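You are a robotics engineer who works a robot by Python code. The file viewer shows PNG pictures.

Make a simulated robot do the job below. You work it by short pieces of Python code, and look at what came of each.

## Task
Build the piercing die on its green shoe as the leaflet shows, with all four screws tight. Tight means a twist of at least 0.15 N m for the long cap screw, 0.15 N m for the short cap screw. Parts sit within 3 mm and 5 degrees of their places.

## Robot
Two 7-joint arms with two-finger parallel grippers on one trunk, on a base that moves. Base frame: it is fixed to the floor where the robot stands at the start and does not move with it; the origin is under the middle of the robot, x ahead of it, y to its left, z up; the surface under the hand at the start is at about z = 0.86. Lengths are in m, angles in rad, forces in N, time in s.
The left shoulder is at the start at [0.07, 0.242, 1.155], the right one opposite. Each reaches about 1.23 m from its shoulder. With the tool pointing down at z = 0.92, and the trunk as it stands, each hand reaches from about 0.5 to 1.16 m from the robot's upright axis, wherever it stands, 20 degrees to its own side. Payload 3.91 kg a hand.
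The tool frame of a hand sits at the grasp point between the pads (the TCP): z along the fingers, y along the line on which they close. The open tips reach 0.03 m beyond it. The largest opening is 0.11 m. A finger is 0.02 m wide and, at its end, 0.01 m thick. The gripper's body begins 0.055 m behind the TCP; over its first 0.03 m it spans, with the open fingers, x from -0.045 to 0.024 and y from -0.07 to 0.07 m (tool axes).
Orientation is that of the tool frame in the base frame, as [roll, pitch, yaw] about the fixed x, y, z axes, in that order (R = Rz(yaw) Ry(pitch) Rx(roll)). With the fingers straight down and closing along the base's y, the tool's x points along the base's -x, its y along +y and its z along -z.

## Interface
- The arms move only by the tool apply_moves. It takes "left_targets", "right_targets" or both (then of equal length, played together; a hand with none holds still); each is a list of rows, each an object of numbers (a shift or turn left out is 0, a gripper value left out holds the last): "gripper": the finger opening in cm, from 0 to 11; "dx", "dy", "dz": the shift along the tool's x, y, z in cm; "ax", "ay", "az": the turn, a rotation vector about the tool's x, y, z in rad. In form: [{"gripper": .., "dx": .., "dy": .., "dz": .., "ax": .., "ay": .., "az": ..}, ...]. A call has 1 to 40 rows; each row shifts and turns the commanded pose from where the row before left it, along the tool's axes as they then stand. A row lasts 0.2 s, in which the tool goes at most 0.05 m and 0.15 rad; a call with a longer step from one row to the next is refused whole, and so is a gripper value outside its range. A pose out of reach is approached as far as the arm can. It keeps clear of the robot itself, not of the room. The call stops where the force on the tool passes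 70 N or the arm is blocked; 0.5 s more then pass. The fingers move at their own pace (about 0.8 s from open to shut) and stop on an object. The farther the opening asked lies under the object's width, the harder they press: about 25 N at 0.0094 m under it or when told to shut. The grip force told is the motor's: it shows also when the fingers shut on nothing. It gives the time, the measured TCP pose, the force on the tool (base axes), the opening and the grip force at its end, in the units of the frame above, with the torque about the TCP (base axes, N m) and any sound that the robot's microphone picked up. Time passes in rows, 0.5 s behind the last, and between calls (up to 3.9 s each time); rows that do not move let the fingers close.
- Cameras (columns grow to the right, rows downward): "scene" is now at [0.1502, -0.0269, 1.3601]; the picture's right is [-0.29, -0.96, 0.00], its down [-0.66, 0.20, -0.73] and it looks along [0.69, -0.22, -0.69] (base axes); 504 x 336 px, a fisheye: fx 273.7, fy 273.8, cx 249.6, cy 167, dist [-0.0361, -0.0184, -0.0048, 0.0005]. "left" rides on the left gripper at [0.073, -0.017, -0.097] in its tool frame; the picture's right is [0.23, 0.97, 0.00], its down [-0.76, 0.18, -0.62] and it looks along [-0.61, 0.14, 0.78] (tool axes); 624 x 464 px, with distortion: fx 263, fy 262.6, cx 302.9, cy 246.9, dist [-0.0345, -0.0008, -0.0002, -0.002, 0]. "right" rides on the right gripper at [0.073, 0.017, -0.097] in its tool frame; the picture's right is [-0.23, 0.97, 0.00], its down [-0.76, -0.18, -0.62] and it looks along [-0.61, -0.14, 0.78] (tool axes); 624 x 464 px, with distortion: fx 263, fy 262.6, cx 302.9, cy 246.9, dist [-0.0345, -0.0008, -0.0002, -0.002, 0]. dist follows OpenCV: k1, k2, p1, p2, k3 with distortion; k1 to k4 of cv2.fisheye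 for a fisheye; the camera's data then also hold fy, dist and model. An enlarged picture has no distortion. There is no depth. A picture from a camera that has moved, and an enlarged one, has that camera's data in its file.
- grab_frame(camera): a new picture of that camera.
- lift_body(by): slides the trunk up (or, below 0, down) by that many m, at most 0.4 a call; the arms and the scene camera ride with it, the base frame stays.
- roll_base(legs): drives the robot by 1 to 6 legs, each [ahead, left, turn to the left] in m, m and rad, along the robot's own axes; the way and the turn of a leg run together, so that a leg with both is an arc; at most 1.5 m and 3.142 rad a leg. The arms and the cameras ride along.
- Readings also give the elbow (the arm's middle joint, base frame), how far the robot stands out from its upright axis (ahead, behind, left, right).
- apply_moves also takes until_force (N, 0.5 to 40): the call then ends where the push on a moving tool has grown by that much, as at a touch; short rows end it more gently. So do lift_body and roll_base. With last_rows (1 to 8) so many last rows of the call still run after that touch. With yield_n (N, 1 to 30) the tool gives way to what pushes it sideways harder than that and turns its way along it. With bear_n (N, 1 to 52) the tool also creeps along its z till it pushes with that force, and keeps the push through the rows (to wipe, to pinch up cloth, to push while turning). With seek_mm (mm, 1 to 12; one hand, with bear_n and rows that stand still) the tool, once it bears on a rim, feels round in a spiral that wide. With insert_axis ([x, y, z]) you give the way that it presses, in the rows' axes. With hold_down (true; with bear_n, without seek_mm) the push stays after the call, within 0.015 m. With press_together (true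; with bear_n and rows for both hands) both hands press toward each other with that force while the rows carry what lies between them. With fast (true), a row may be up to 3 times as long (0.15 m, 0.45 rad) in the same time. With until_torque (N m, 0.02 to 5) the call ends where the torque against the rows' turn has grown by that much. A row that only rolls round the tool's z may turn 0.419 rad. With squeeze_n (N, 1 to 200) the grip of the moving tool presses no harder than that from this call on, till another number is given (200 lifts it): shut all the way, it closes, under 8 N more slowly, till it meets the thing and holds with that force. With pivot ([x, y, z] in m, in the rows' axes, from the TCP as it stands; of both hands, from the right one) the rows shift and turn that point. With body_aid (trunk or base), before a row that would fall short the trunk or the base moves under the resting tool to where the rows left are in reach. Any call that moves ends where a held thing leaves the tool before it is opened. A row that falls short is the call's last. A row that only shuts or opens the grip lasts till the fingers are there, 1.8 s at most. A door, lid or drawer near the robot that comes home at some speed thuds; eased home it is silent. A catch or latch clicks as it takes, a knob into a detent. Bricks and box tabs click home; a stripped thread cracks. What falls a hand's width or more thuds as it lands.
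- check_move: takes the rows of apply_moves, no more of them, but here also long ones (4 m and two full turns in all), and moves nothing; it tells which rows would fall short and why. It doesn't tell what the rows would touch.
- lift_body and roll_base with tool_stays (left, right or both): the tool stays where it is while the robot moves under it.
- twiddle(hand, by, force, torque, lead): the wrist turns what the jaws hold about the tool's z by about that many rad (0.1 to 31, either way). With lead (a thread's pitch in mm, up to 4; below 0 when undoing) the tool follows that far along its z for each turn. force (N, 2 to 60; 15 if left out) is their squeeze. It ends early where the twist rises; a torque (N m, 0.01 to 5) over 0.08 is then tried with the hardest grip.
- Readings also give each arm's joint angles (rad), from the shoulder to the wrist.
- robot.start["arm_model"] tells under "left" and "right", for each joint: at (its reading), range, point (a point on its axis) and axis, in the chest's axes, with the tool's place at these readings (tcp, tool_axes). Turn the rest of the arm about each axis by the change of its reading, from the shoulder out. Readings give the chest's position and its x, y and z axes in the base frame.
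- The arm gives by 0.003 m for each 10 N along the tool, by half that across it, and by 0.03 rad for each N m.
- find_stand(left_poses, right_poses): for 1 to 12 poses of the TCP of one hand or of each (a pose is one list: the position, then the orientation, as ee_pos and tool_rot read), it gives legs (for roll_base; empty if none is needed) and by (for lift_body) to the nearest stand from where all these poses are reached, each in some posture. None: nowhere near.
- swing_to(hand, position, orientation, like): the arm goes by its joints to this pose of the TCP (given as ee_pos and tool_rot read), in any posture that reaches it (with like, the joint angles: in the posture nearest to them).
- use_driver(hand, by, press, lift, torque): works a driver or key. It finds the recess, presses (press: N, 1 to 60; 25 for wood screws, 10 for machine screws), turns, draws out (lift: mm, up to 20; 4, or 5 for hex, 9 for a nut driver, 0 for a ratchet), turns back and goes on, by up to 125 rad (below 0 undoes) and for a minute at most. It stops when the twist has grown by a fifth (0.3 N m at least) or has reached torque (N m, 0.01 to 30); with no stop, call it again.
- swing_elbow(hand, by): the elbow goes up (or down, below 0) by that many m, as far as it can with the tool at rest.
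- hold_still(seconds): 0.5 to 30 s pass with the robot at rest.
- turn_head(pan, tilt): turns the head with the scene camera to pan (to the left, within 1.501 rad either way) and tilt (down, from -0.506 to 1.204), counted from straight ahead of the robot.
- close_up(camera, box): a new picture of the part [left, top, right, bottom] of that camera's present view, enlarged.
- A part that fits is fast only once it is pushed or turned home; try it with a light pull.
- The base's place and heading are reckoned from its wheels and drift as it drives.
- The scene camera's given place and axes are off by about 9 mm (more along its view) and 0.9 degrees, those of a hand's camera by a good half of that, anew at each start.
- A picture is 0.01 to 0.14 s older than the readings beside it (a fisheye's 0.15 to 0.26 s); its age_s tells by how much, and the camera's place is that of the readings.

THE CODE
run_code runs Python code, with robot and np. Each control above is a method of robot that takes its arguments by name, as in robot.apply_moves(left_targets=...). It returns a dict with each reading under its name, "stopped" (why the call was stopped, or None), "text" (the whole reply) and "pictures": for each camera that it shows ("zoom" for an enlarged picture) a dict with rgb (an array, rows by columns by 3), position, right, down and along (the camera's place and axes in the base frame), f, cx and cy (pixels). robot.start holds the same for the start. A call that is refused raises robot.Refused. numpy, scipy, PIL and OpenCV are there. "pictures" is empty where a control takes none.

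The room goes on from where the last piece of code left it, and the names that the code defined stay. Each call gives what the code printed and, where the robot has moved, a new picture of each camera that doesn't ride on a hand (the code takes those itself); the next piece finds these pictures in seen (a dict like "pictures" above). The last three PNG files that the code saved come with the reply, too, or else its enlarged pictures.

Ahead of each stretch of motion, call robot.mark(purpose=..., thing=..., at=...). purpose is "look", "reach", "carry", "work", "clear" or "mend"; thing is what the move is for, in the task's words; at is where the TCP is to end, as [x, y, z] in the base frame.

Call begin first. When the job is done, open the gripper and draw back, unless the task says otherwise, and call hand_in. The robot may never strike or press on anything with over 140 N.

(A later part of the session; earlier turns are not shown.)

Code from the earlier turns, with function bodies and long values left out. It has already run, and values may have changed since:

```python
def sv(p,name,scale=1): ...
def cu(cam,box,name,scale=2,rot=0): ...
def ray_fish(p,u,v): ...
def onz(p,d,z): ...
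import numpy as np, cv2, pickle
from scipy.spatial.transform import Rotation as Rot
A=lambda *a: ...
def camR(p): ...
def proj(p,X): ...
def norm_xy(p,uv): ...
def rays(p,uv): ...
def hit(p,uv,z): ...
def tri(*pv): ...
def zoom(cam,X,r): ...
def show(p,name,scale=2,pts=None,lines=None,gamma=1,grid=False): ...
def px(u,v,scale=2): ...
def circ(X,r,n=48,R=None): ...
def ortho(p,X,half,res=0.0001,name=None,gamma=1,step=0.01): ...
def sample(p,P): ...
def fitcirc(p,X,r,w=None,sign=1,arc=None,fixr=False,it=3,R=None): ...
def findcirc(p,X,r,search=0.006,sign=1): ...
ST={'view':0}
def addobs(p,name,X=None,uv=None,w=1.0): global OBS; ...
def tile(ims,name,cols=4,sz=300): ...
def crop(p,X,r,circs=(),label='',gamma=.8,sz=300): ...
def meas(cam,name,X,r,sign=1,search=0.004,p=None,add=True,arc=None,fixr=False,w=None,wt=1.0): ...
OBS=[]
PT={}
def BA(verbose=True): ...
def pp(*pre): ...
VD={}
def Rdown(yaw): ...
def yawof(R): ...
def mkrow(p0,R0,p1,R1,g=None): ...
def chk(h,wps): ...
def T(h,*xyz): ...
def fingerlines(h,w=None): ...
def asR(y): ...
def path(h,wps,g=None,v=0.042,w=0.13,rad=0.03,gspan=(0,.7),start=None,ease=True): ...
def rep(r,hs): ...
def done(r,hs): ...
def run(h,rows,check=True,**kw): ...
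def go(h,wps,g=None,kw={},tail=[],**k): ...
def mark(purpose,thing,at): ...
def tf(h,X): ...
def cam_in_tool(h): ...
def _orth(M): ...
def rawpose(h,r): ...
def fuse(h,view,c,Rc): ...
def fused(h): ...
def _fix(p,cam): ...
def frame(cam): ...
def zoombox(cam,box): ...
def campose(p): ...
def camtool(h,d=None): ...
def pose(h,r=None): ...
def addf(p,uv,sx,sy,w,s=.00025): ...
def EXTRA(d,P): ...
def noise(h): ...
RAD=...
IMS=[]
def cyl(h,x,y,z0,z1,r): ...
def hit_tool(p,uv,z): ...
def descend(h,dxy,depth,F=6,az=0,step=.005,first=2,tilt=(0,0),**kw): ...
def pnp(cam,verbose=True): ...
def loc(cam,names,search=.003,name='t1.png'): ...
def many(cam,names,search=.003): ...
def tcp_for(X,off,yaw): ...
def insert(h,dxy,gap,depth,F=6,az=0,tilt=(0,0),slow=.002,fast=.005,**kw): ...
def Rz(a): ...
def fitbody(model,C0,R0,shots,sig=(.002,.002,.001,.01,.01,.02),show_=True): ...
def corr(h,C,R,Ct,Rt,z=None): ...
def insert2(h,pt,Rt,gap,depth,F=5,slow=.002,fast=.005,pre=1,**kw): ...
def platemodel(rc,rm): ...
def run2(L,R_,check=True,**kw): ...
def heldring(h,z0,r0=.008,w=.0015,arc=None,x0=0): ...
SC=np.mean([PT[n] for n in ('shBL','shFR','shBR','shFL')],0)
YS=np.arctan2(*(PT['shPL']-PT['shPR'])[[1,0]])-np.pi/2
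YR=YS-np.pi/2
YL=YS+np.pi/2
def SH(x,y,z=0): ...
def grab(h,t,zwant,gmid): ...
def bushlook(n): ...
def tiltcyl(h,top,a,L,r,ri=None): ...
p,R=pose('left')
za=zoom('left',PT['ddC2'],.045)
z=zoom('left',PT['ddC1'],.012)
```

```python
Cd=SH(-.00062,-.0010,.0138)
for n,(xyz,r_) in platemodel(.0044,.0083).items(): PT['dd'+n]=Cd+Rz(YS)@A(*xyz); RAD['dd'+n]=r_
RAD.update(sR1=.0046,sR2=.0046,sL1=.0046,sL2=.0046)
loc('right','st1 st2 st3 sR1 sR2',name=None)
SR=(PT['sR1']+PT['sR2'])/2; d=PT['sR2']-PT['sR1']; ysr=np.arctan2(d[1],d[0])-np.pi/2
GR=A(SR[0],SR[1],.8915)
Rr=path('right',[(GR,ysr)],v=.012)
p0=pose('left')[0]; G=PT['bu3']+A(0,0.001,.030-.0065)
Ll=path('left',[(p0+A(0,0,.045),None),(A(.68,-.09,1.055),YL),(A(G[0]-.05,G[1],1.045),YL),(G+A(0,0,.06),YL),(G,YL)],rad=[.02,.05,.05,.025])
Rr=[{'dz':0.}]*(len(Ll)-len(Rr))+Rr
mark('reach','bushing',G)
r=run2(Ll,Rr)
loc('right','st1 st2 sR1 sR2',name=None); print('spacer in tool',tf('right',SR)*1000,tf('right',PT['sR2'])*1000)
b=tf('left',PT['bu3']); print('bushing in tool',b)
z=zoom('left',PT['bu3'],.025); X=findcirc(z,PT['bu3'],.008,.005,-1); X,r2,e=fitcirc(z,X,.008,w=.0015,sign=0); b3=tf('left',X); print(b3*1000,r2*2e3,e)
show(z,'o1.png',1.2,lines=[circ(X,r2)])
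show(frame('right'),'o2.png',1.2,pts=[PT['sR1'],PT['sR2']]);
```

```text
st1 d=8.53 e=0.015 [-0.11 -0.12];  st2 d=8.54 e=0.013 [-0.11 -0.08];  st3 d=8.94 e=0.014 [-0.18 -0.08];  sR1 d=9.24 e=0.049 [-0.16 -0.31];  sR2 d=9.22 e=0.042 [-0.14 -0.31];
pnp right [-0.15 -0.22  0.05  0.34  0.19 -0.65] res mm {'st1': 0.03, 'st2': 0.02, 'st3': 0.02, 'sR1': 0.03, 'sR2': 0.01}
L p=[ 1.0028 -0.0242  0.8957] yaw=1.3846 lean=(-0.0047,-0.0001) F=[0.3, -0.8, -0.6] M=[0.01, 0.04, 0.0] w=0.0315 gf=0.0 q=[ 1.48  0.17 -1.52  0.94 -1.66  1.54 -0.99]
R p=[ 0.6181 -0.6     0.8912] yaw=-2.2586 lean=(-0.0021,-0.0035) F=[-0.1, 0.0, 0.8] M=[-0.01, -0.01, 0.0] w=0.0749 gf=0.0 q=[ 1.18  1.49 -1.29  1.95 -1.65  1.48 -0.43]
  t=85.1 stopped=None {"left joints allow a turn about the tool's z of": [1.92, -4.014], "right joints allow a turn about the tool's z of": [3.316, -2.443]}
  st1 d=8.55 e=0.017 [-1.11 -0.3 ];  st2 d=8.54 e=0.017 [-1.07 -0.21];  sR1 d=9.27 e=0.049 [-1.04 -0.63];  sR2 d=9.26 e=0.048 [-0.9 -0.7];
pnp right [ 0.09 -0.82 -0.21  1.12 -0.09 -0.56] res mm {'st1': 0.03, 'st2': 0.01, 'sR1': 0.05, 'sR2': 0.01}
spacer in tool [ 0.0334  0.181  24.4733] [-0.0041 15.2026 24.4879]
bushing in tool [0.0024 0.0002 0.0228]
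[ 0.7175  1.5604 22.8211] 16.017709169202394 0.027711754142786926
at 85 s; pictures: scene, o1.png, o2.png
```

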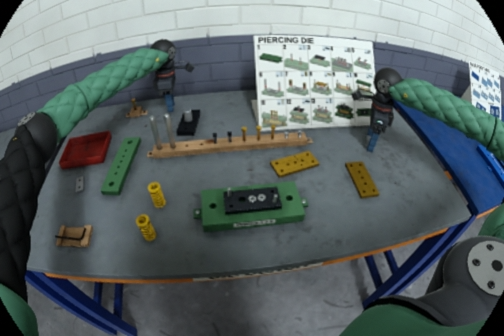

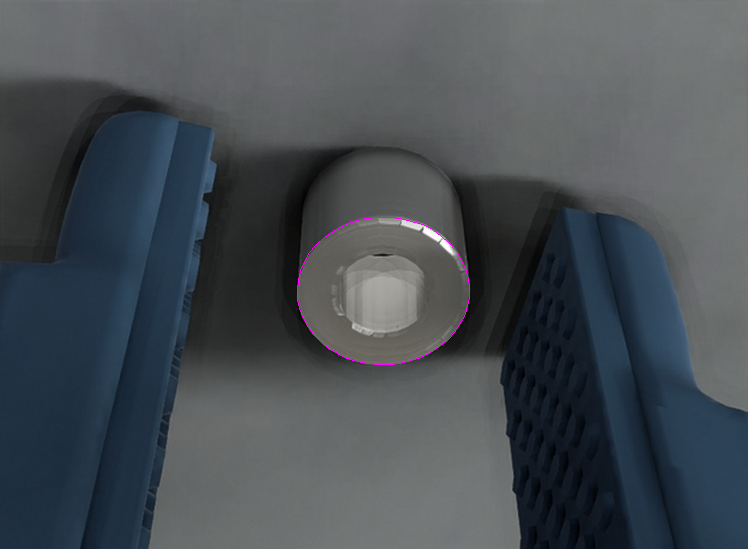

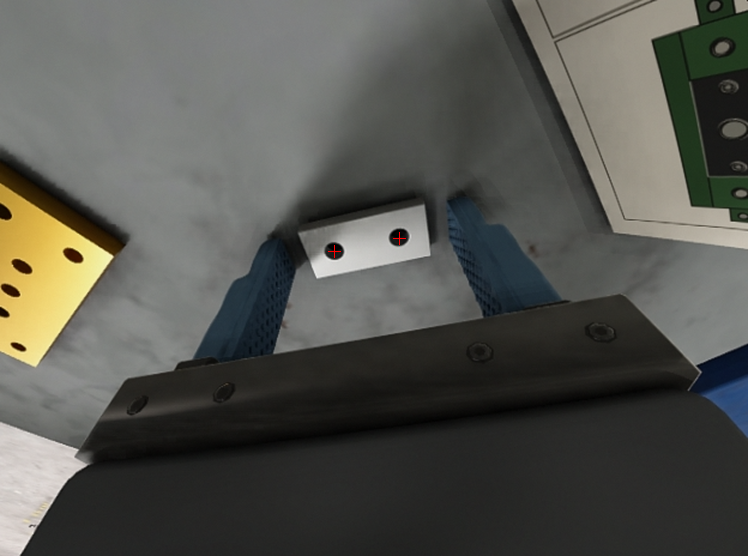

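```python
z=zoom('right',SR,.04); ortho(z,SR,.04,.0001,'o2.png',step=.01)
rows,st=grab('left',b3,.0228,2.4); p0=st[0]
bot=A(0,0,.0368); H=tcp_for(PT['ddC1']+A(0,0,.004),bot,YL)
mark('carry','bushing',H-A(0,0,.01))
r=run('left',rows+path('left',[(A(p0[0]-.01,p0[1],1.05),None),(A(.68,-.08,1.055),YL),(H+A(0,0,.05),YL),(H,YL)],rad=[.07,.06,.025],start=st))
loc('left','shPR',name=None)
PT['ddB2']=SH(-.0012,-.0014,.0138); PT['ddB3']=SH(-.00042,-.0223,.0138); RAD.update(ddB2=.00423,ddB3=.00423)
loc('left','ddBR ddB3 ddB2',.002); noise('left')
hl=tf('left',PT['ddC1']); print('hole in tool',hl*1000)
t,r_=heldring('left',.0228,r0=.0042,w=.0018); t2,r2=heldring('left',.0228,r0=.008,w=.001,x0=t[0]); IMS.clear()
za=zoom('left',T('left',0,0,.033),.018); show(za,'o1.png',1.8,gamma=.6,lines=cyl('left',t[0],t[1],.0228,.0366,.008)+[circ(PT['ddC1'],.0083)]);
```

```text
L p=[ 0.5011 -0.1389  0.9394] yaw=1.3846 lean=(-0.0020,0.0034) F=[-0.5, -1.0, -0.5] M=[0.01, 0.0, 0.01] w=0.0150 gf=24.9 q=[ 1.49  0.28 -1.55  2.14 -1.64  1.61  0.1 ]
  t=90.0 stopped=None {"left joints allow a turn about the tool's z of": [2.967, -2.967]}
   shPR unseen;
no obs
  ddBR REJ d=8.45 e=0.089 [0.91 0.39];  ddB3 d=8.45 e=0.012 [0.79 0.14];  ddB2 d=8.44 e=0.023 [ 0.76 -0.13];
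pnp left [ 0.63  0.2  -0.56 -0.21  0.74  0.26] res mm {'ddB3': 0.08, 'ddB2': 0.09}
  noise vs best: reading [ 0.4  0.4 -0.2] [1.  0.  0.5] picture [ 1.1 -0.1 -1.1] [-1.3 -1.5 -1.1] best lean [-2.   2.4] yaw 1.3840
hole in tool [-1.993  -0.26   38.2838]
held ring in tool [-0.77  0.33 22.8 ] d=8.54 e=0.029
held ring in tool [-0.79  0.34 22.8 ] d=16.17 e=0.054
at 90 s; pictures: scene, o2.png, t1.png, o1.png
```

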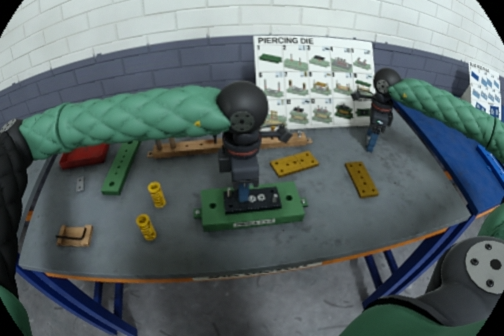

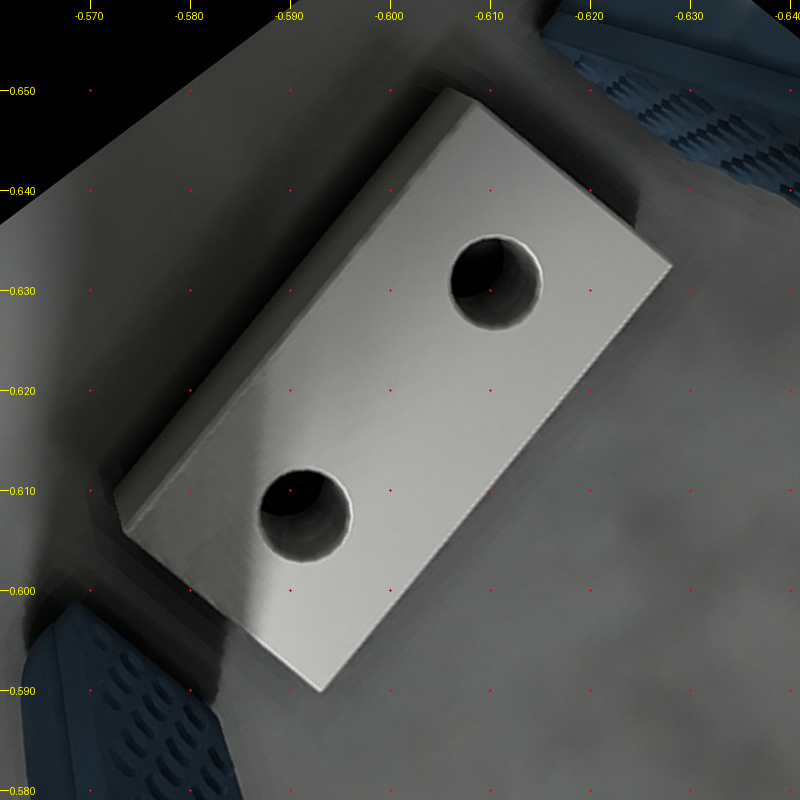

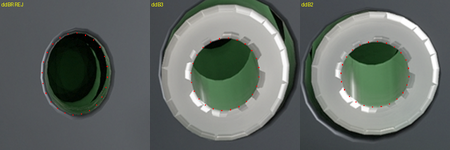

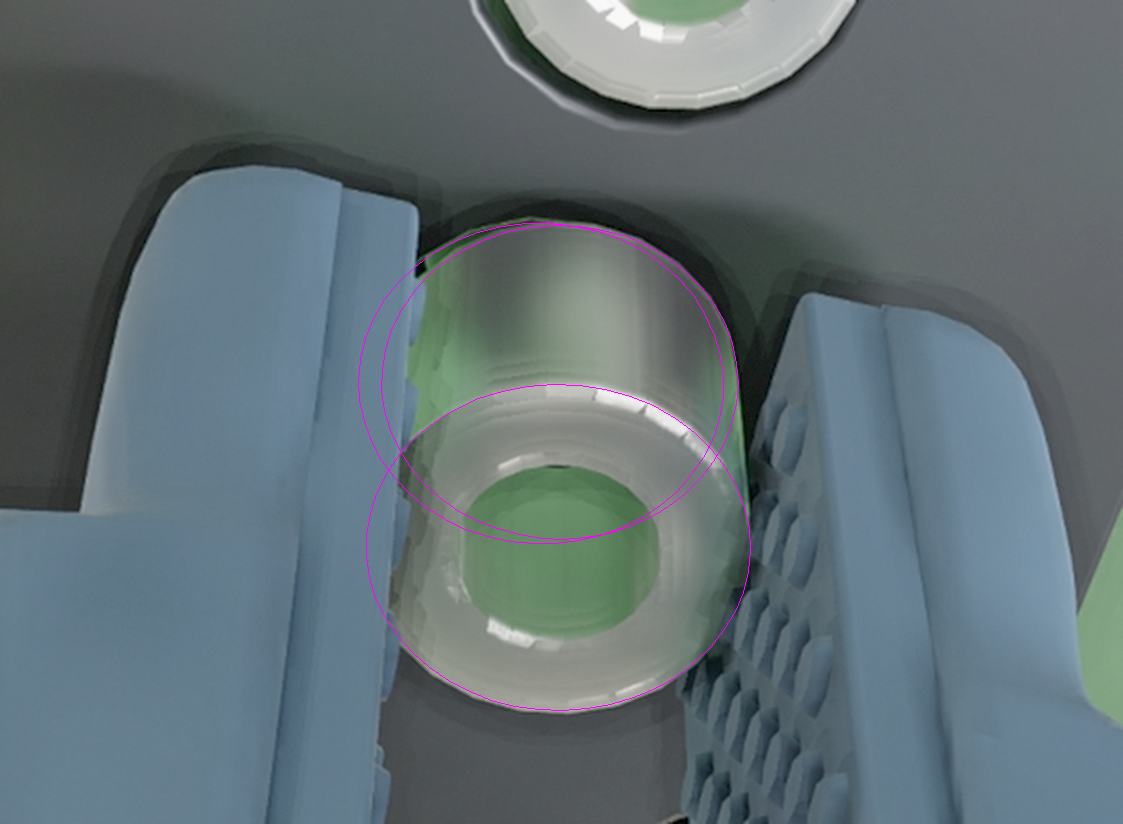

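```python
def insert(h,dxy,gap,depth,F=6,az=0,tilt=(0,0),slow=.0015,fast=.005,**kw):
    rows=[dict(dx=dxy[0]*100,dy=dxy[1]*100,az=az,ax=tilt[0],ay=tilt[1]),dict(dz=.04)]
    rest=gap-.0004+.002; n=int(np.ceil(rest/slow)); rows+=[dict(dz=rest/n*100) for i in range(n)]
    rest=depth-.002; n=int(np.ceil(rest/fast)); rows+=[dict(dz=rest/n*100) for i in range(n)]
    return run(h,[{k:float(v) for k,v in r.items()} for r in rows],until_force=F,**kw)
r=insert('left',(-.0016,-.0006),.0027,.005,F=6,fast=.002)
loc('left','ddB3 ddB2',.002,None)
print('hole in tool',tf('left',PT['ddC1'])); t,_=heldring('left',.0218,r0=.0042,w=.001); IMS.clear()
za=zoom('left',T('left',0,0,.03),.018); show(za,'o1.png',1.2,gamma=.6,lines=[circ(PT['ddC1'],.0083)]);
```

```text
L p=[ 0.5014 -0.1378  0.9361] yaw=1.3846 lean=(-0.0020,0.0034) F=[0.6, -0.2, 0.7] M=[-0.01, 0.02, -0.03] w=0.0150 gf=25.2 q=[ 1.49  0.28 -1.55  2.14 -1.65  1.61  0.1 ]
  t=92.0 stopped=stopped in row 7 (left hand): the force on the tool changed by as much as was asked; the commanded pose now lies on the row's line, as far along as the tool got {"left joints allow a turn about the tool's z of": [2.967, -2.967], 'stopped in row 7 (left hand)': "the force on the tool changed by as much as was asked; the commanded pose now lies on the row's line, as far along as the tool got"}
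  ddB3 d=8.46 e=0.014 [0.65 0.06];  ddB2 d=8.46 e=0.025 [ 0.62 -0.17];
pnp left [ 0.51  0.22 -0.47 -0.23  0.56  0.25] res mm {'ddB3': 0.07, 'ddB2': 0.07}
hole in tool [-0.0005  0.      0.0354]
held ring in tool [-0.16  0.2  21.8 ] d=8.47 e=0.031
at 92 s; pictures: scene, o1.png
```

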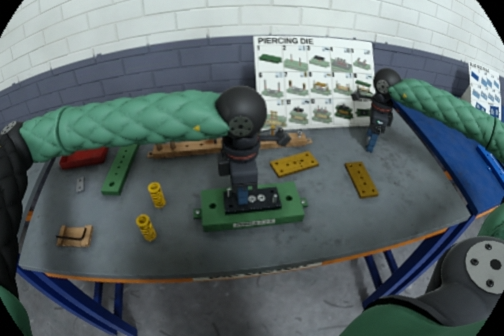

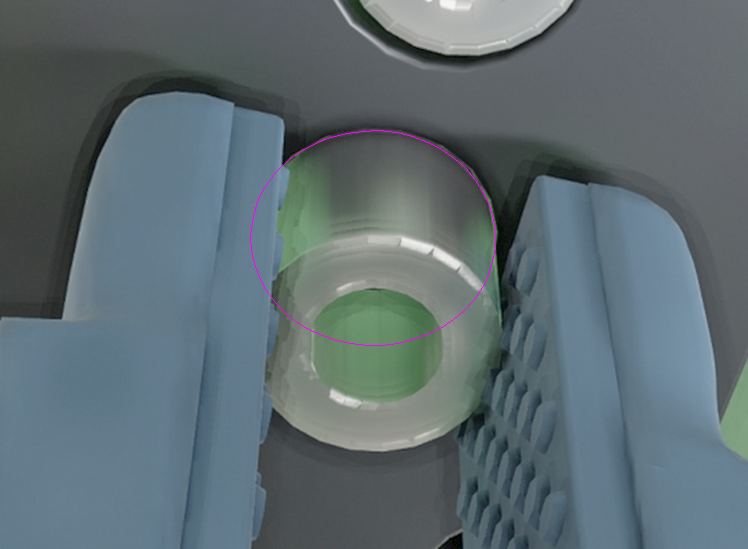

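```python
mark('work','bushing',pose('left')[0]-A(0,0,.005))
r=run('left',[dict(dx=-.014,dy=-.009) for i in range(9)],bear_n=3)
loc('left','ddB3 ddB2',.003,None)
print('hole in tool',tf('left',PT['ddC1'])); t,_=heldring('left',.0218,r0=.0042,w=.001); IMS.clear()
za=zoom('left',T('left',0,0,.03),.018); show(za,'o1.png',1.2,gamma=.6,lines=[circ(PT['ddC1'],.0083)]);
```

```text
L p=[ 0.5008 -0.1376  0.9364] yaw=1.3846 lean=(-0.0020,0.0034) F=[-1.0, 1.2, -0.1] M=[0.02, 0.03, -0.03] w=0.0150 gf=25.7 q=[ 1.49  0.28 -1.55  2.14 -1.65  1.61  0.1 ]
  t=94.1 stopped=None {"left joints allow a turn about the tool's z of": [2.967, -2.967]}
  ddB3 d=8.50 e=0.014 [0.03 0.51];  ddB2 d=8.50 e=0.023 [0.02 0.36];
pnp left [ 0.02 -0.21 -0.5   0.31  0.05 -0.03] res mm {'ddB3': 0.05, 'ddB2': 0.05}
hole in tool [0.0001 0.0003 0.035 ]
held ring in tool [-0.17  0.19 21.8 ] d=8.48 e=0.024
at 94 s; pictures: scene, o1.png
```

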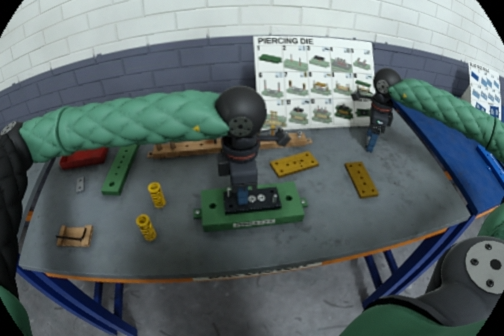

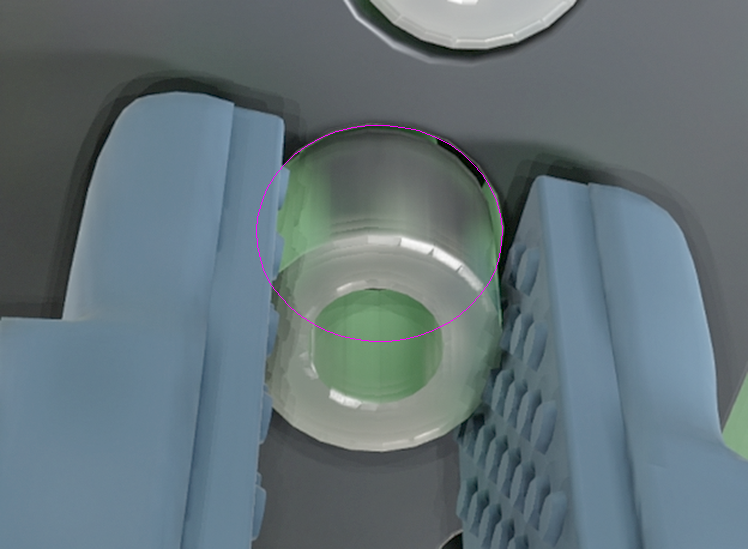

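```python
r=run('left',[dict(dz=.1),dict(dz=.11),dict(dz=.11),dict(dz=.12)],until_force=8)
loc('left','ddB3 ddB2',.003,None)
print('hole in tool',tf('left',PT['ddC1'])); t,_=heldring('left',.0218,r0=.0042,w=.001); IMS.clear()
za=zoom('left',T('left',0,0,.03),.018); show(za,'o1.png',1.2,gamma=.6,lines=[circ(PT['ddC1'],.0083)]);
```

```text
L p=[ 0.5015 -0.1358  0.9325] yaw=1.3846 lean=(-0.0020,0.0034) F=[-1.5, -0.1, -0.1] M=[-0.01, 0.04, 0.01] w=0.0150 gf=25.2 q=[ 1.48  0.28 -1.56  2.14 -1.66  1.61  0.1 ]
  t=95.1 stopped=None {"left joints allow a turn about the tool's z of": [2.967, -2.967]}
  ddB3 d=8.47 e=0.013 [-0.07  1.51];  ddB2 d=8.45 e=0.025 [-0.1   1.27];
pnp left [-0.04 -0.84 -1.08  1.12  0.01 -0.11] res mm {'ddB3': 0.11, 'ddB2': 0.09}
hole in tool [0.0003 0.0003 0.0306]
held ring in tool [-0.17  0.2  21.8 ] d=8.47 e=0.030
at 95 s; pictures: scene, o1.png
```

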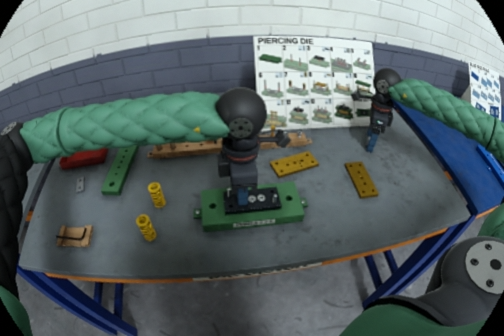

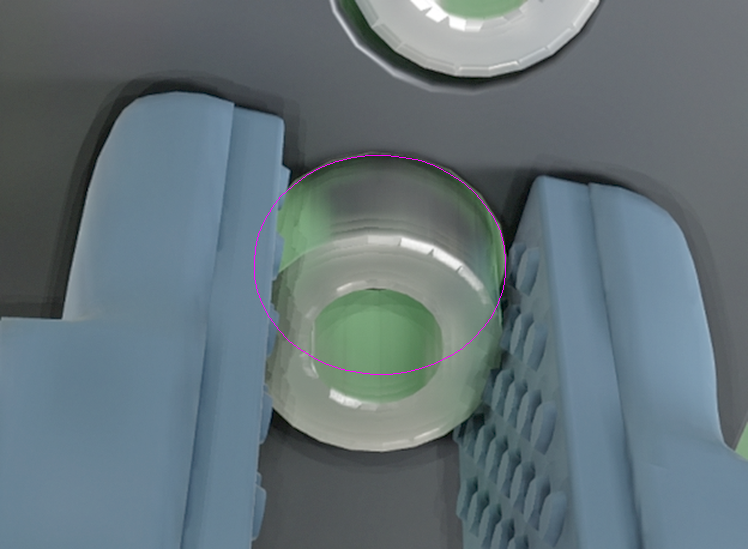

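```python
loc('scene','shPL shPR ck1 ck6 st1 st7 tp1 tp7',.002,None)
VD.pop(('left',ST['view']),None); OBS[:]=[o for o in OBS if o['name'][:2]!='dd']
def doweltop(cam,X,r=.003):
    p=zoom(cam,X,.012); X1=findcirc(p,X,r,.002,-1); X2,r2,e=fitcirc(p,X1,r,sign=-1 if cam=='scene' else 0,w=.0007)
    IMS.append(crop(p,X2,.007,[circ(X2,r2,24)],cam)); print(cam,'dowel top',((X2-SC)@Rz(YS)*1000).round(2),'d=%.2f e=%.3f'%(r2*2e3,e)); return X2
for c in('scene','left'): doweltop(c,SH(-.015,-.048,.035))
doweltop('scene',SH(.015,.048,.035))
for n,r_ in(('ddFL',.0042),('ddBR',.0042)):
    X=meas('scene',n,PT[n],r_,search=.002,add=False); print('   shoe frame',(X-SC)@Rz(YS)*1000)
tile(IMS,'t1.png',5,240); IMS.clear()
SL=(PT['sL1']+PT['sL2'])/2; z=zoom('scene',SL,.12); ortho(z,A(SL[0]+.02,SL[1]-.02,.8595),.11,.00025,'o1.png',step=.02)
many('scene','sL1 sL2'); IMS.clear(); print(SL)
```

```text
shPL d=16.24 e=0.041 [-0.06 -0.  ];  shPR d=16.24 e=0.046 [-0.07 -0.  ];  ck1 d=8.30 e=0.081 [-0.04  0.01];  ck6 d=8.35 e=0.074 [-0.06 -0.05];  st1 d=8.31 e=0.089 [-0.09  0.03];  st7 d=8.40 e=0.064 [-0.07  0.02];  tp1 d=16.53 e=0.066 [-0.02  0.09];  tp7 REJ d=7.93 e=0.505 [ 4.63 -0.84];
pnp scene [-0.01 -0.02  0.02  0.03 -0.01 -0.01] res mm {'shPL': 0.01, 'shPR': 0.02, 'ck1': 0.01, 'ck6': 0.06, 'st1': 0.03, 'st7': 0.02, 'tp1': 0.09}
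scene dowel top [-15.67 -49.69  35.  ] d=6.39 e=0.106
left dowel top [-17.22 -48.19  35.  ] d=5.21 e=0.075
scene dowel top [14.9  46.83 35.  ] d=6.26 e=0.075
scene  ddFL     [ 0.4913 -0.1086  0.9013] d=8.35 e=0.115 vs PT [-0.07  0.32  0.  ]
   shoe frame [-15.747   47.3008  13.8   ]
scene  ddBR     [ 0.5027 -0.2086  0.9013] d=8.41 e=0.093 vs PT [-0.14  0.22  0.  ]
   shoe frame [ 14.2047 -48.8048  13.8   ]
  sL1 REJ d=8.36 e=0.117 [-0.15  0.12];  sL2 REJ d=8.45 e=0.114 [0.01 0.11];
[0.7131 0.2906 0.8668]
at 95 s; pictures: t1.png, o1.png
```

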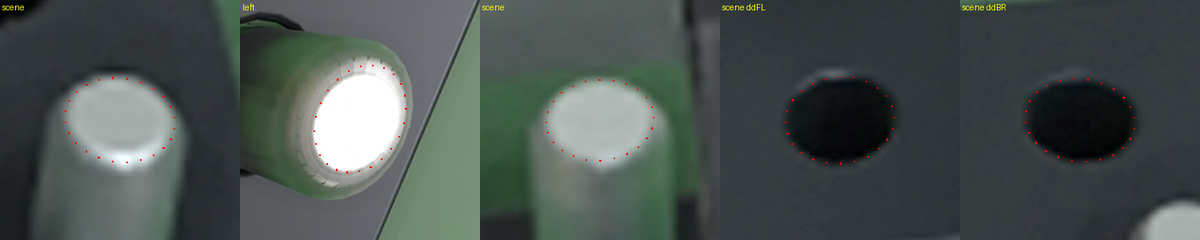

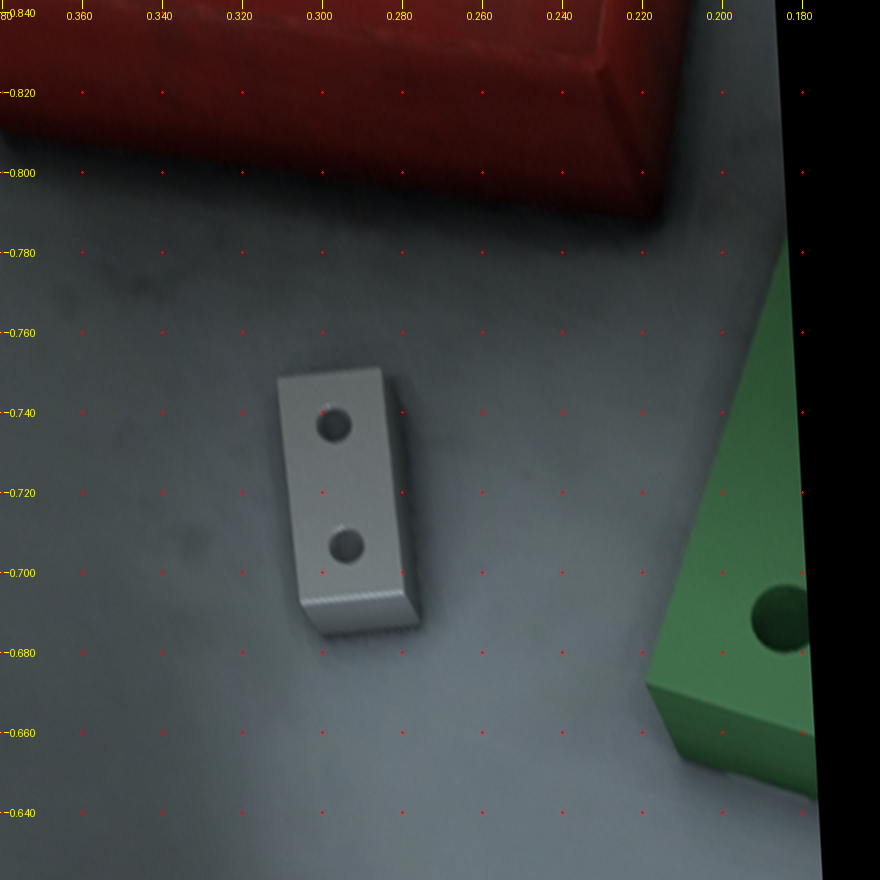

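```python
DFR=SH(-.0154,-.0497,.035); DBL=SH(.0149,.0468,.035)
p0=pose('left')[0]; d=PT['sL2']-PT['sL1']; ysl=np.arctan2(d[1],d[0])+np.pi/2
GL=A(SL[0],SL[1],.8935)
Ll=[{'gripper':3.2}]+path('left',[(p0+A(0,0,.06),None),(GL+A(0,0,.075),ysl),(GL,ysl)],rad=[.025,.035],g=7.3,gspan=(.3,1))
p1=pose('right')[0]; HR=DFR+Rz(YS)@A(.015,0,0)+A(0,0,.004+.0325)
Rr=[{'gripper':0},{'dz':0.},{'dz':0.}]+path('right',[(p1+A(0,0,.075),None),(HR+A(0,0,.03),YR),(HR,YR)],rad=[.035,.025])
mark('carry','spacer',SH(0,-.048,.0138+.0325))
r=run2(Ll,Rr)
loc('scene','shPL shPR ck1 ck6 st1 st7 tp1 tp7',.002,None)
f=frame('right'); show(f,'o1.png',2,gamma=.7)
zs=zoom('scene',SH(0,-.02,.03),.06); show(zs,'o2.png',1.8,gamma=.7);
```

```text
L p=[0.7127 0.2883 0.8931] yaw=1.6666 lean=(0.0005,0.0011) F=[-0.2, 0.7, -0.3] M=[0.02, -0.02, -0.01] w=0.0730 gf=0.0 q=[ 1.41  1.   -1.51  1.96 -1.69  1.53 -0.51]
R p=[ 0.4871 -0.2054  0.9571] yaw=-1.7626 lean=(-0.0019,-0.0017) F=[0.4, -0.4, -0.7] M=[0.0, -0.02, 0.0] w=0.0557 gf=25.3 q=[ 1.25  1.03 -1.25  2.48 -1.64  1.73  0.04]
  t=100.2 stopped=None {"left joints allow a turn about the tool's z of": [2.443, -3.491], "right joints allow a turn about the tool's z of": [2.967, -2.967]}
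  shPL d=16.23 e=0.051 [ 0.06 -0.15];  shPR d=16.20 e=0.054 [ 0.07 -0.09];  ck1 d=8.28 e=0.068 [ 0.04 -0.06];  ck6 REJ d=9.44 e=0.449 [-2.5  -1.67];  st1 d=8.31 e=0.075 [ 0.06 -0.06];  st7 d=8.36 e=0.065 [ 0.03 -0.04];  tp1 d=16.56 e=0.064 [ 0.05 -0.15];  tp7 d=16.48 e=0.104 [-0.04 -0.13];
pnp scene [-0.03  0.02 -0.03 -0.03 -0.05  0.01] res mm {'shPL': 0.08, 'shPR': 0.03, 'ck1': 0.03, 'st1': 0.04, 'st7': 0.04, 'tp1': 0.07, 'tp7': 0.06}
at 100 s; pictures: scene, o1.png, o2.png
```

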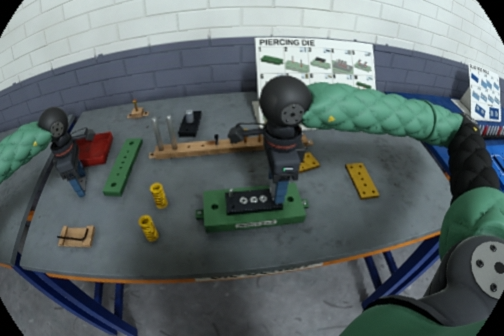

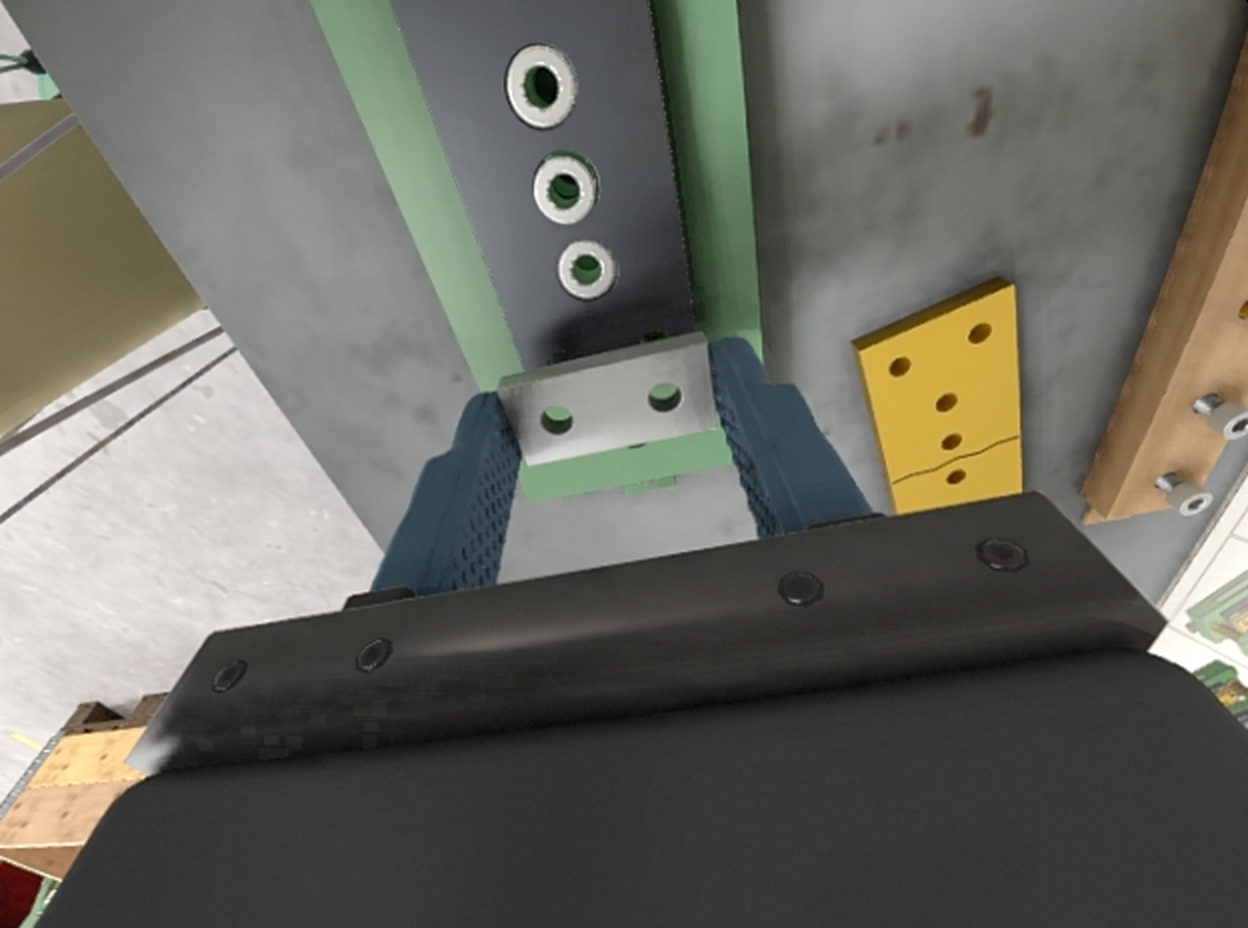

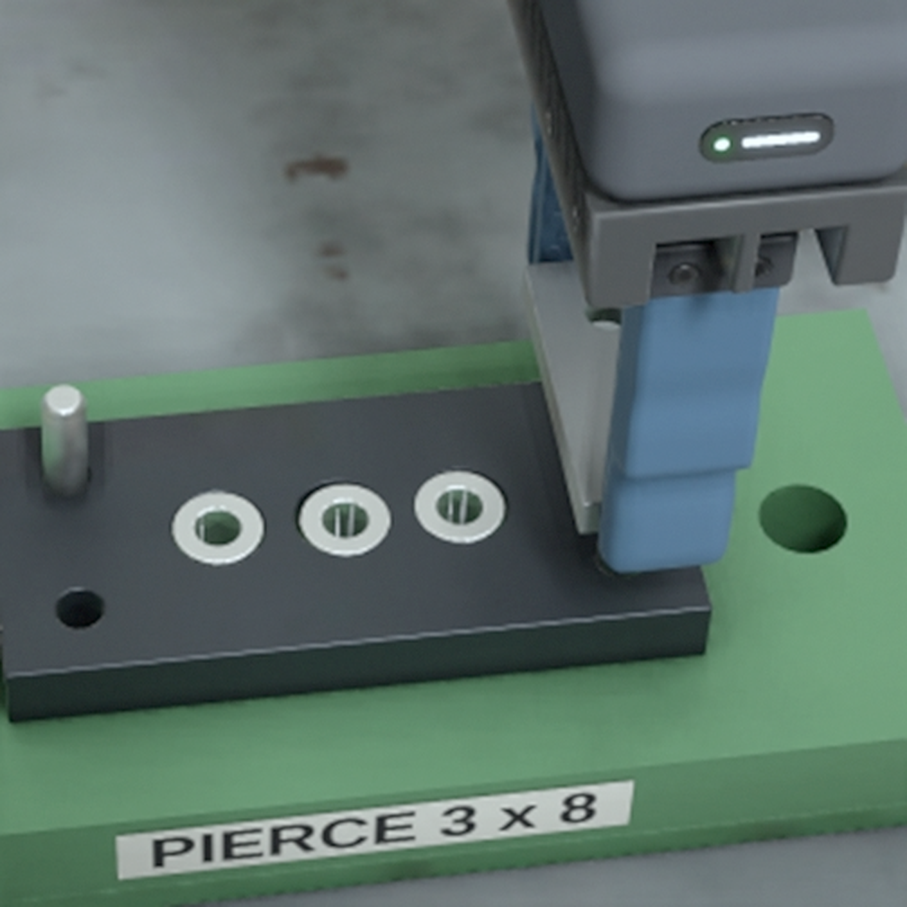

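```python
for n,y in(('ddB1',.021),('ddB2',-.001),('ddB3',-.0225)):
    X=meas('scene',n,SH(-.0007,y,.0138),.008,sign=-1,search=.002,w=.001,add=False); PT[n]=X; RAD[n]=.00423; print('  ',((X-SC)@Rz(YS)*1000).round(2))
IMS.clear()
loc('right','ddB1 ddB2 ddB3 ck6 ck7 ck5 ck4',.002); noise('right')
SPM=dict(F=((-.015,0,0),.0046),B=((.015,0,0),.0046))
p,R=pose('right')
C,Rp=fitbody(SPM,p+R@A(0,0,.0245),R@Rdown(-np.pi/2).T,[('right','F B',1,.002,None)],sig=(.002,.001,.0005,.003,.003,.01))
print('in tool',tf('right',C)*1000)
hole=C+Rp@A(-.015,0,-.008); print('hole bottom vs dowel top (shoe axes)',(DFR-hole)@Rz(YS)*1000,'yaw err',np.arctan2(Rp[1,0],Rp[0,0])-YS)
z=zoom('right',hole,.015); show(z,'o1.png',1.5,gamma=.6,lines=[circ(DFR,.003),circ(hole,.00425),circ(SH(-.0155,-.0488,.0138),.0042)]);
```

```text
scene  ddB1     [ 0.5022 -0.137   0.9013] d=16.06 e=0.058 vs PT 
   [ 0.28 21.46 13.8 ]
scene  ddB2     [ 0.4969 -0.1592  0.9013] d=16.01 e=0.058 vs PT [0.44 0.   0.  ]
   [-0.77 -1.31 13.8 ]
scene  ddB3     [ 0.4934 -0.1797  0.9013] d=16.09 e=0.060 vs PT [0.05 0.11 0.  ]
   [ -0.39 -22.18  13.8 ]
  ddB1 d=8.54 e=0.010 [-0.59  0.54];  ddB2 d=8.57 e=0.021 [-0.59  0.49];  ddB3 d=8.54 e=0.026 [-0.49  0.56];  ck6 d=8.52 e=0.013 [-0.55  0.39];  ck7 d=8.52 e=0.012 [-0.56  0.44];  ck5 d=8.91 e=0.019 [-0.59  0.42];  ck4 d=8.91 e=0.015 [-0.62  0.5 ];
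pnp right [ 0.66  0.12  0.23 -0.11  0.48 -0.12] res mm {'ddB1': 0.04, 'ddB2': 0.04, 'ddB3': 0.09, 'ck6': 0.05, 'ck7': 0.02, 'ck5': 0.03, 'ck4': 0.04}
  noise vs best: reading [-1.1  1.7 -0.4] [-1.9  0.4 -1.3] picture [ 0.1 -0.5  0.4] [2.3 0.1 0.5] best lean [-1.6  0.2] yaw -1.7613
body at [ 0.4879 -0.2073  0.9332] yaw -0.1953 up [ 1.4 -0.2] res {'rF': 0.03, 'rB': 0.03}
in tool [-0.2774 -0.1638 24.3188]
hole bottom vs dowel top (shoe axes) [ 0.1741  0.4984 -2.6893] yaw err -0.007162202770125914
at 100 s; pictures: t1.png, t2.png, o1.png
```

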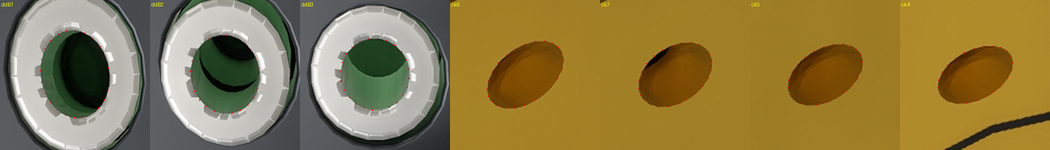

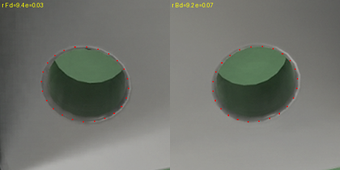

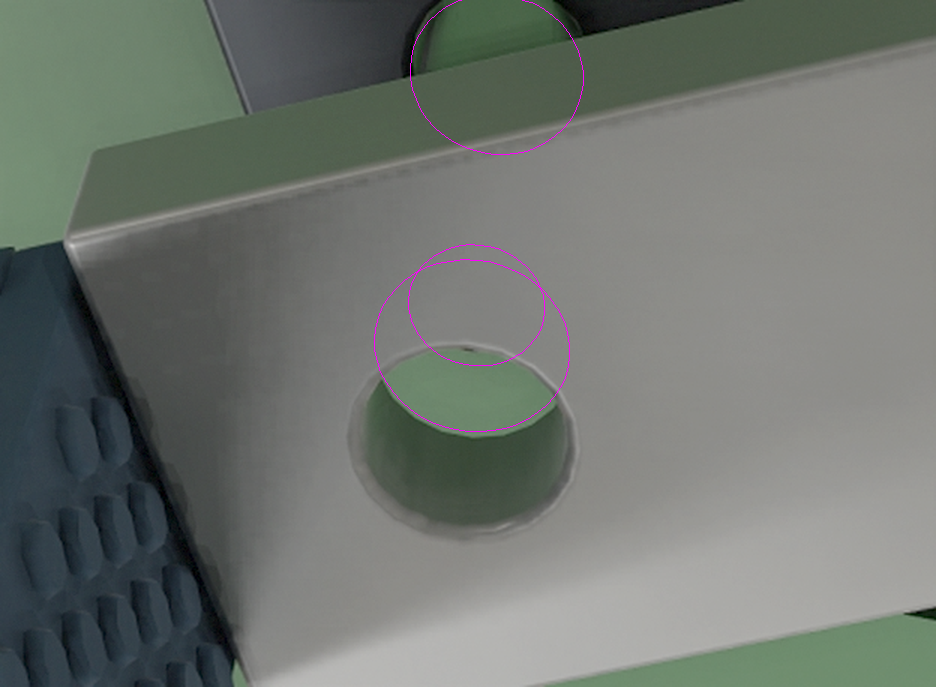

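```python
def rows_world(h,poses):
    p,R=pose(h); rows=[]
    for q,R1 in poses: rows.append(mkrow(p,R,q,R1)); p,R=q,R1
    return rows
Ct=DFR+Rz(YS)@A(.015,.0003,0); Ct[2]=C[2]
pt,Rt=corr('right',C,Rp,Ct,Rz(YS))
off=SH(.0006,-.048+.0008)-Ct; off[2]=0; print('later shift',off@Rz(YS)*1000)
P=[(pt,Rt),(pt-A(0,0,.0004),Rt)]+[(pt-A(0,0,d),Rt) for d in(.0018,.0032,.0046,.006,.008)]+[(pt-A(0,0,.008+.0146*t)+off*t,Rt) for t in(.25,.5,.75,1)]
mark('carry','spacer',SH(0,-.048,.0138+.0323))
r=run('right',rows_world('right',P),until_force=7)
def diestate():
    loc('scene','shPL shPR ck1 st1 st7 tp1 tp7',.002,None)
    for n,xy in(('FL',(-.015,.048)),('BR',(.015,-.048))):
        X=meas('scene','x',SH(*xy,.0138),.0042,search=.002,add=False); print('   die',n,'off',((X-SH(*xy,.0138))@Rz(YS)*1000).round(2))
    for n,y in(('ddB1',.022),('ddB2',0),('ddB3',-.022)):
        X=meas('scene',n,SH(0,y,.0138),.008,sign=-1,search=.002,w=.001,add=False); PT[n]=X; print('  ',((X-SC)@Rz(YS)*1000).round(2))
    tile(IMS,'t1.png',5,200); IMS.clear()
diestate()
loc('right','ddB1 ddB2 ddB3 ck6 ck7 ck5',.002,None)
p,R=pose('right')
C,Rp=fitbody(SPM,p+R@A(0,0,.0243),R@Rdown(-np.pi/2).T,[('right','F B',1,.002,None)],sig=(.002,.001,.0005,.003,.003,.01))
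print('spacer off',(C-SH(0,-.048,.0218))@Rz(YS)*1000,'yaw err',np.arctan2(Rp[1,0],Rp[0,0])-YS)
z=zoom('right',C,.04); show(z,'o1.png',1.5,gamma=.6);
```

```text
later shift [1.  2.2 0. ]
R p=[ 0.4915 -0.2032  0.9364] yaw=-1.7526 lean=(0.0018,-0.0044) F=[-0.4, -1.5, -1.0] M=[-0.08, 0.02, 0.06] w=0.0557 gf=25.1 q=[ 1.22  1.02 -1.27  2.47 -1.7   1.72  0.02]
  t=103.5 stopped=None {"right joints allow a turn about the tool's z of": [2.967, -2.967]}
  shPL d=16.20 e=0.039 [-0.07 -0.11];  shPR d=16.22 e=0.057 [-0.06 -0.07];  ck1 d=8.27 e=0.079 [-0.08 -0.08];  st1 d=8.31 e=0.068 [-0.06 -0.07];  st7 d=8.42 e=0.046 [-0.08 -0.05];  tp1 d=16.57 e=0.064 [ 0.03 -0.08];  tp7 d=16.52 e=0.093 [-0.05 -0.08];
pnp scene [-0.04 -0.01  0.    0.01 -0.06 -0.01] res mm {'shPL': 0.06, 'shPR': 0.02, 'ck1': 0.03, 'st1': 0.01, 'st7': 0.02, 'tp1': 0.05, 'tp7': 0.01}
scene  x        [ 0.4924 -0.1084  0.9013] d=8.43 e=0.107 vs PT 
   die FL off [ 0.29 -0.32  0.  ]
scene  x        [ 0.502  -0.2086  0.9013] d=8.95 e=0.407 vs PT 
   die BR off [-1.48 -0.91  0.  ]
scene  ddB1     [ 0.5021 -0.137   0.9013] d=16.09 e=0.067 vs PT [-0.12  0.03  0.  ]
   [ 0.16 21.47 13.8 ]
scene  ddB2     [ 0.4969 -0.1591  0.9013] d=16.03 e=0.065 vs PT [0.05 0.11 0.  ]
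   [-0.74 -1.2  13.8 ]
scene  ddB3     [ 0.4933 -0.1797  0.9013] d=16.10 e=0.063 vs PT [-0.03  0.    0.  ]
   [ -0.43 -22.19  13.8 ]
  ddB1 d=8.56 e=0.010 [0.77 0.77];  ddB2 d=8.59 e=0.024 [0.85 0.77];  ddB3 d=8.57 e=0.035 [0.55 0.12];  ck6 d=8.55 e=0.012 [ 0.64 -0.18];  ck7 d=8.53 e=0.015 [ 0.6 -0.1];  ck5 d=8.94 e=0.017 [ 0.59 -0.2 ];
pnp right [-0.61  0.32  1.06 -0.    2.45 -2.38] res mm {'ddB1': 0.1, 'ddB2': 0.22, 'ddB3': 0.37, 'ck6': 0.1, 'ck7': 0.06, 'ck5': 0.03}
body at [ 0.4899 -0.2045  0.9122] yaw -0.1757 up [-3.6  4.3] res {'rF': 0.04, 'rB': 0.03}
spacer off [0.8481 0.8973 2.8745] yaw err 0.012389376231274701
at 104 s; pictures: scene, t1.png, t2.png, o1.png
```

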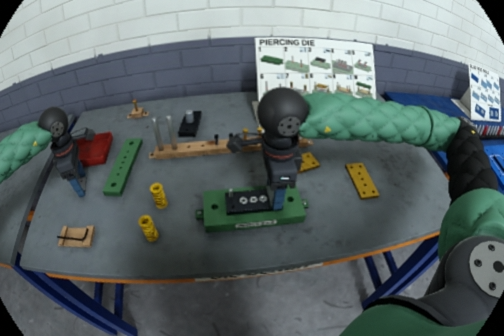

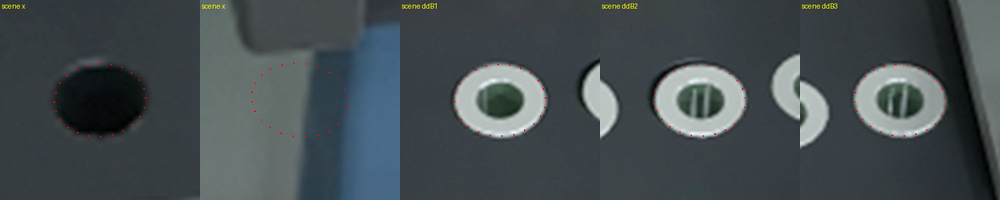

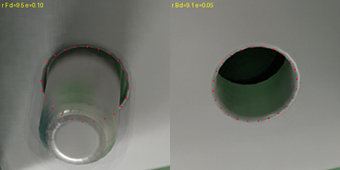

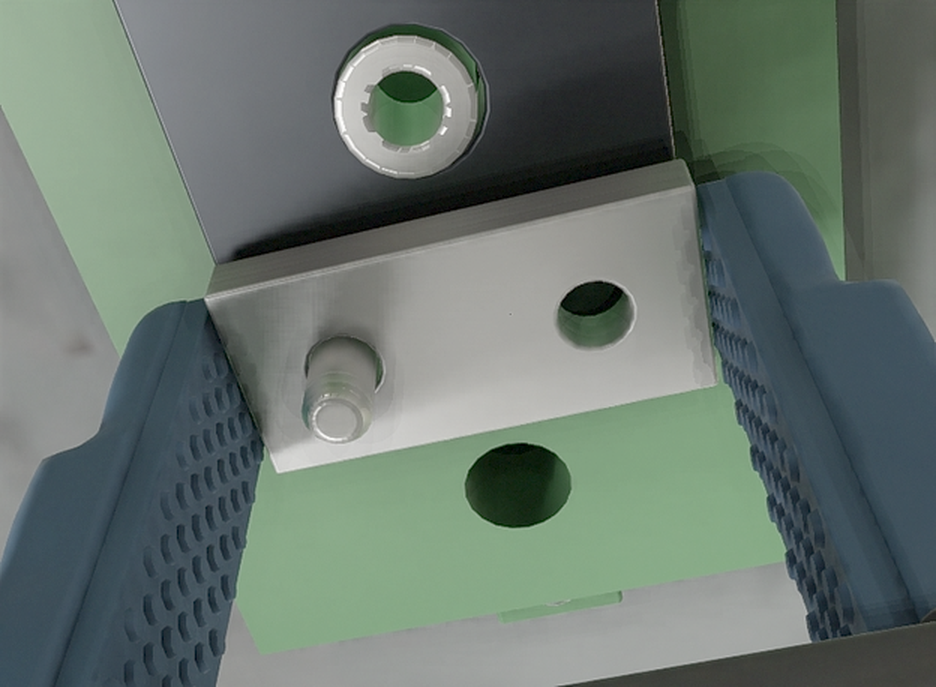

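```python
OBS[:]=[o for o in OBS if o['name'][:2]!='dd']
loc('right','shPR ck6 ck7 ck5 ck3',.002,None); noise('right')
for n,y in(('C1',.022),('C2',0),('C3',-.022)):
    X=meas('right','x',SH(0,y,.0138),.0042,search=.002,add=False); print('   bush',n,((X-SH(0,y,.0138))@Rz(YS)*1000).round(2))
p,R=pose('right')
C,Rp=fitbody(SPM,p+R@A(0,0,.0243),R@Rdown(-np.pi/2).T,[('right','F B',1,.002,None)],sig=(.002,.001,.0005,.003,.003,.01))
print('spacer off',(C-SH(0,-.048,.0218))@Rz(YS)*1000,'yaw err',np.arctan2(Rp[1,0],Rp[0,0])-YS)
def rect(hx,hy,z,c=(0,0)): return [SH(c[0]+a*hx,c[1]+b*hy,z) for a,b in((1,1),(1,-1),(-1,-1),(-1,1),(1,1))]
z=zoom('right',SH(0,-.015,.0138),.036); show(z,'o1.png',2,gamma=.6,lines=[rect(.028,.061,.0138)]+[circ(SH(0,y,.0138),.0086) for y in(.022,0,-.022)]);
```

```text
shPR d=16.29 e=0.021 [ 0.18 -0.27];  ck6 d=8.52 e=0.014 [-0.11 -0.02];  ck7 d=8.50 e=0.016 [-0.04 -0.03];  ck5 d=8.92 e=0.015 [-0.02 -0.01];  ck3 REJ d=9.92 e=0.352 [2.76 3.13];
pnp right [-0.35  0.14  0.13 -0.22 -0.66 -0.85] res mm {'shPR': 0.02, 'ck6': 0.02, 'ck7': 0.02, 'ck5': 0.04}
  noise vs best: reading [ 1.3  0.2 -0.4] [-0.5  0.6 -1. ] picture [-0.1 -0.2  0.4] [ 0.1 -2.7  0.5] best lean [ 2.4 -3.9] yaw -1.7516
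right  x        [ 0.5023 -0.1362  0.9013] d=8.56 e=0.010 vs PT 
   bush C1 [0.25 0.25 0.  ]
right  x        [ 0.4973 -0.1583  0.9013] d=8.59 e=0.028 vs PT 
   bush C2 [-0.58 -0.37  0.  ]
right  x        [ 0.4933 -0.1796  0.9013] d=8.58 e=0.037 vs PT 
   bush C3 [-0.45 -0.08  0.  ]
body at [ 0.4901 -0.2038  0.9128] yaw -0.1786 up [-2.2  3.9] res {'rF': 0.04, 'rB': 0.03}
spacer off [0.8552 1.6095 3.4983] yaw err 0.009544174111852072
at 104 s; pictures: t2.png, o1.png
```

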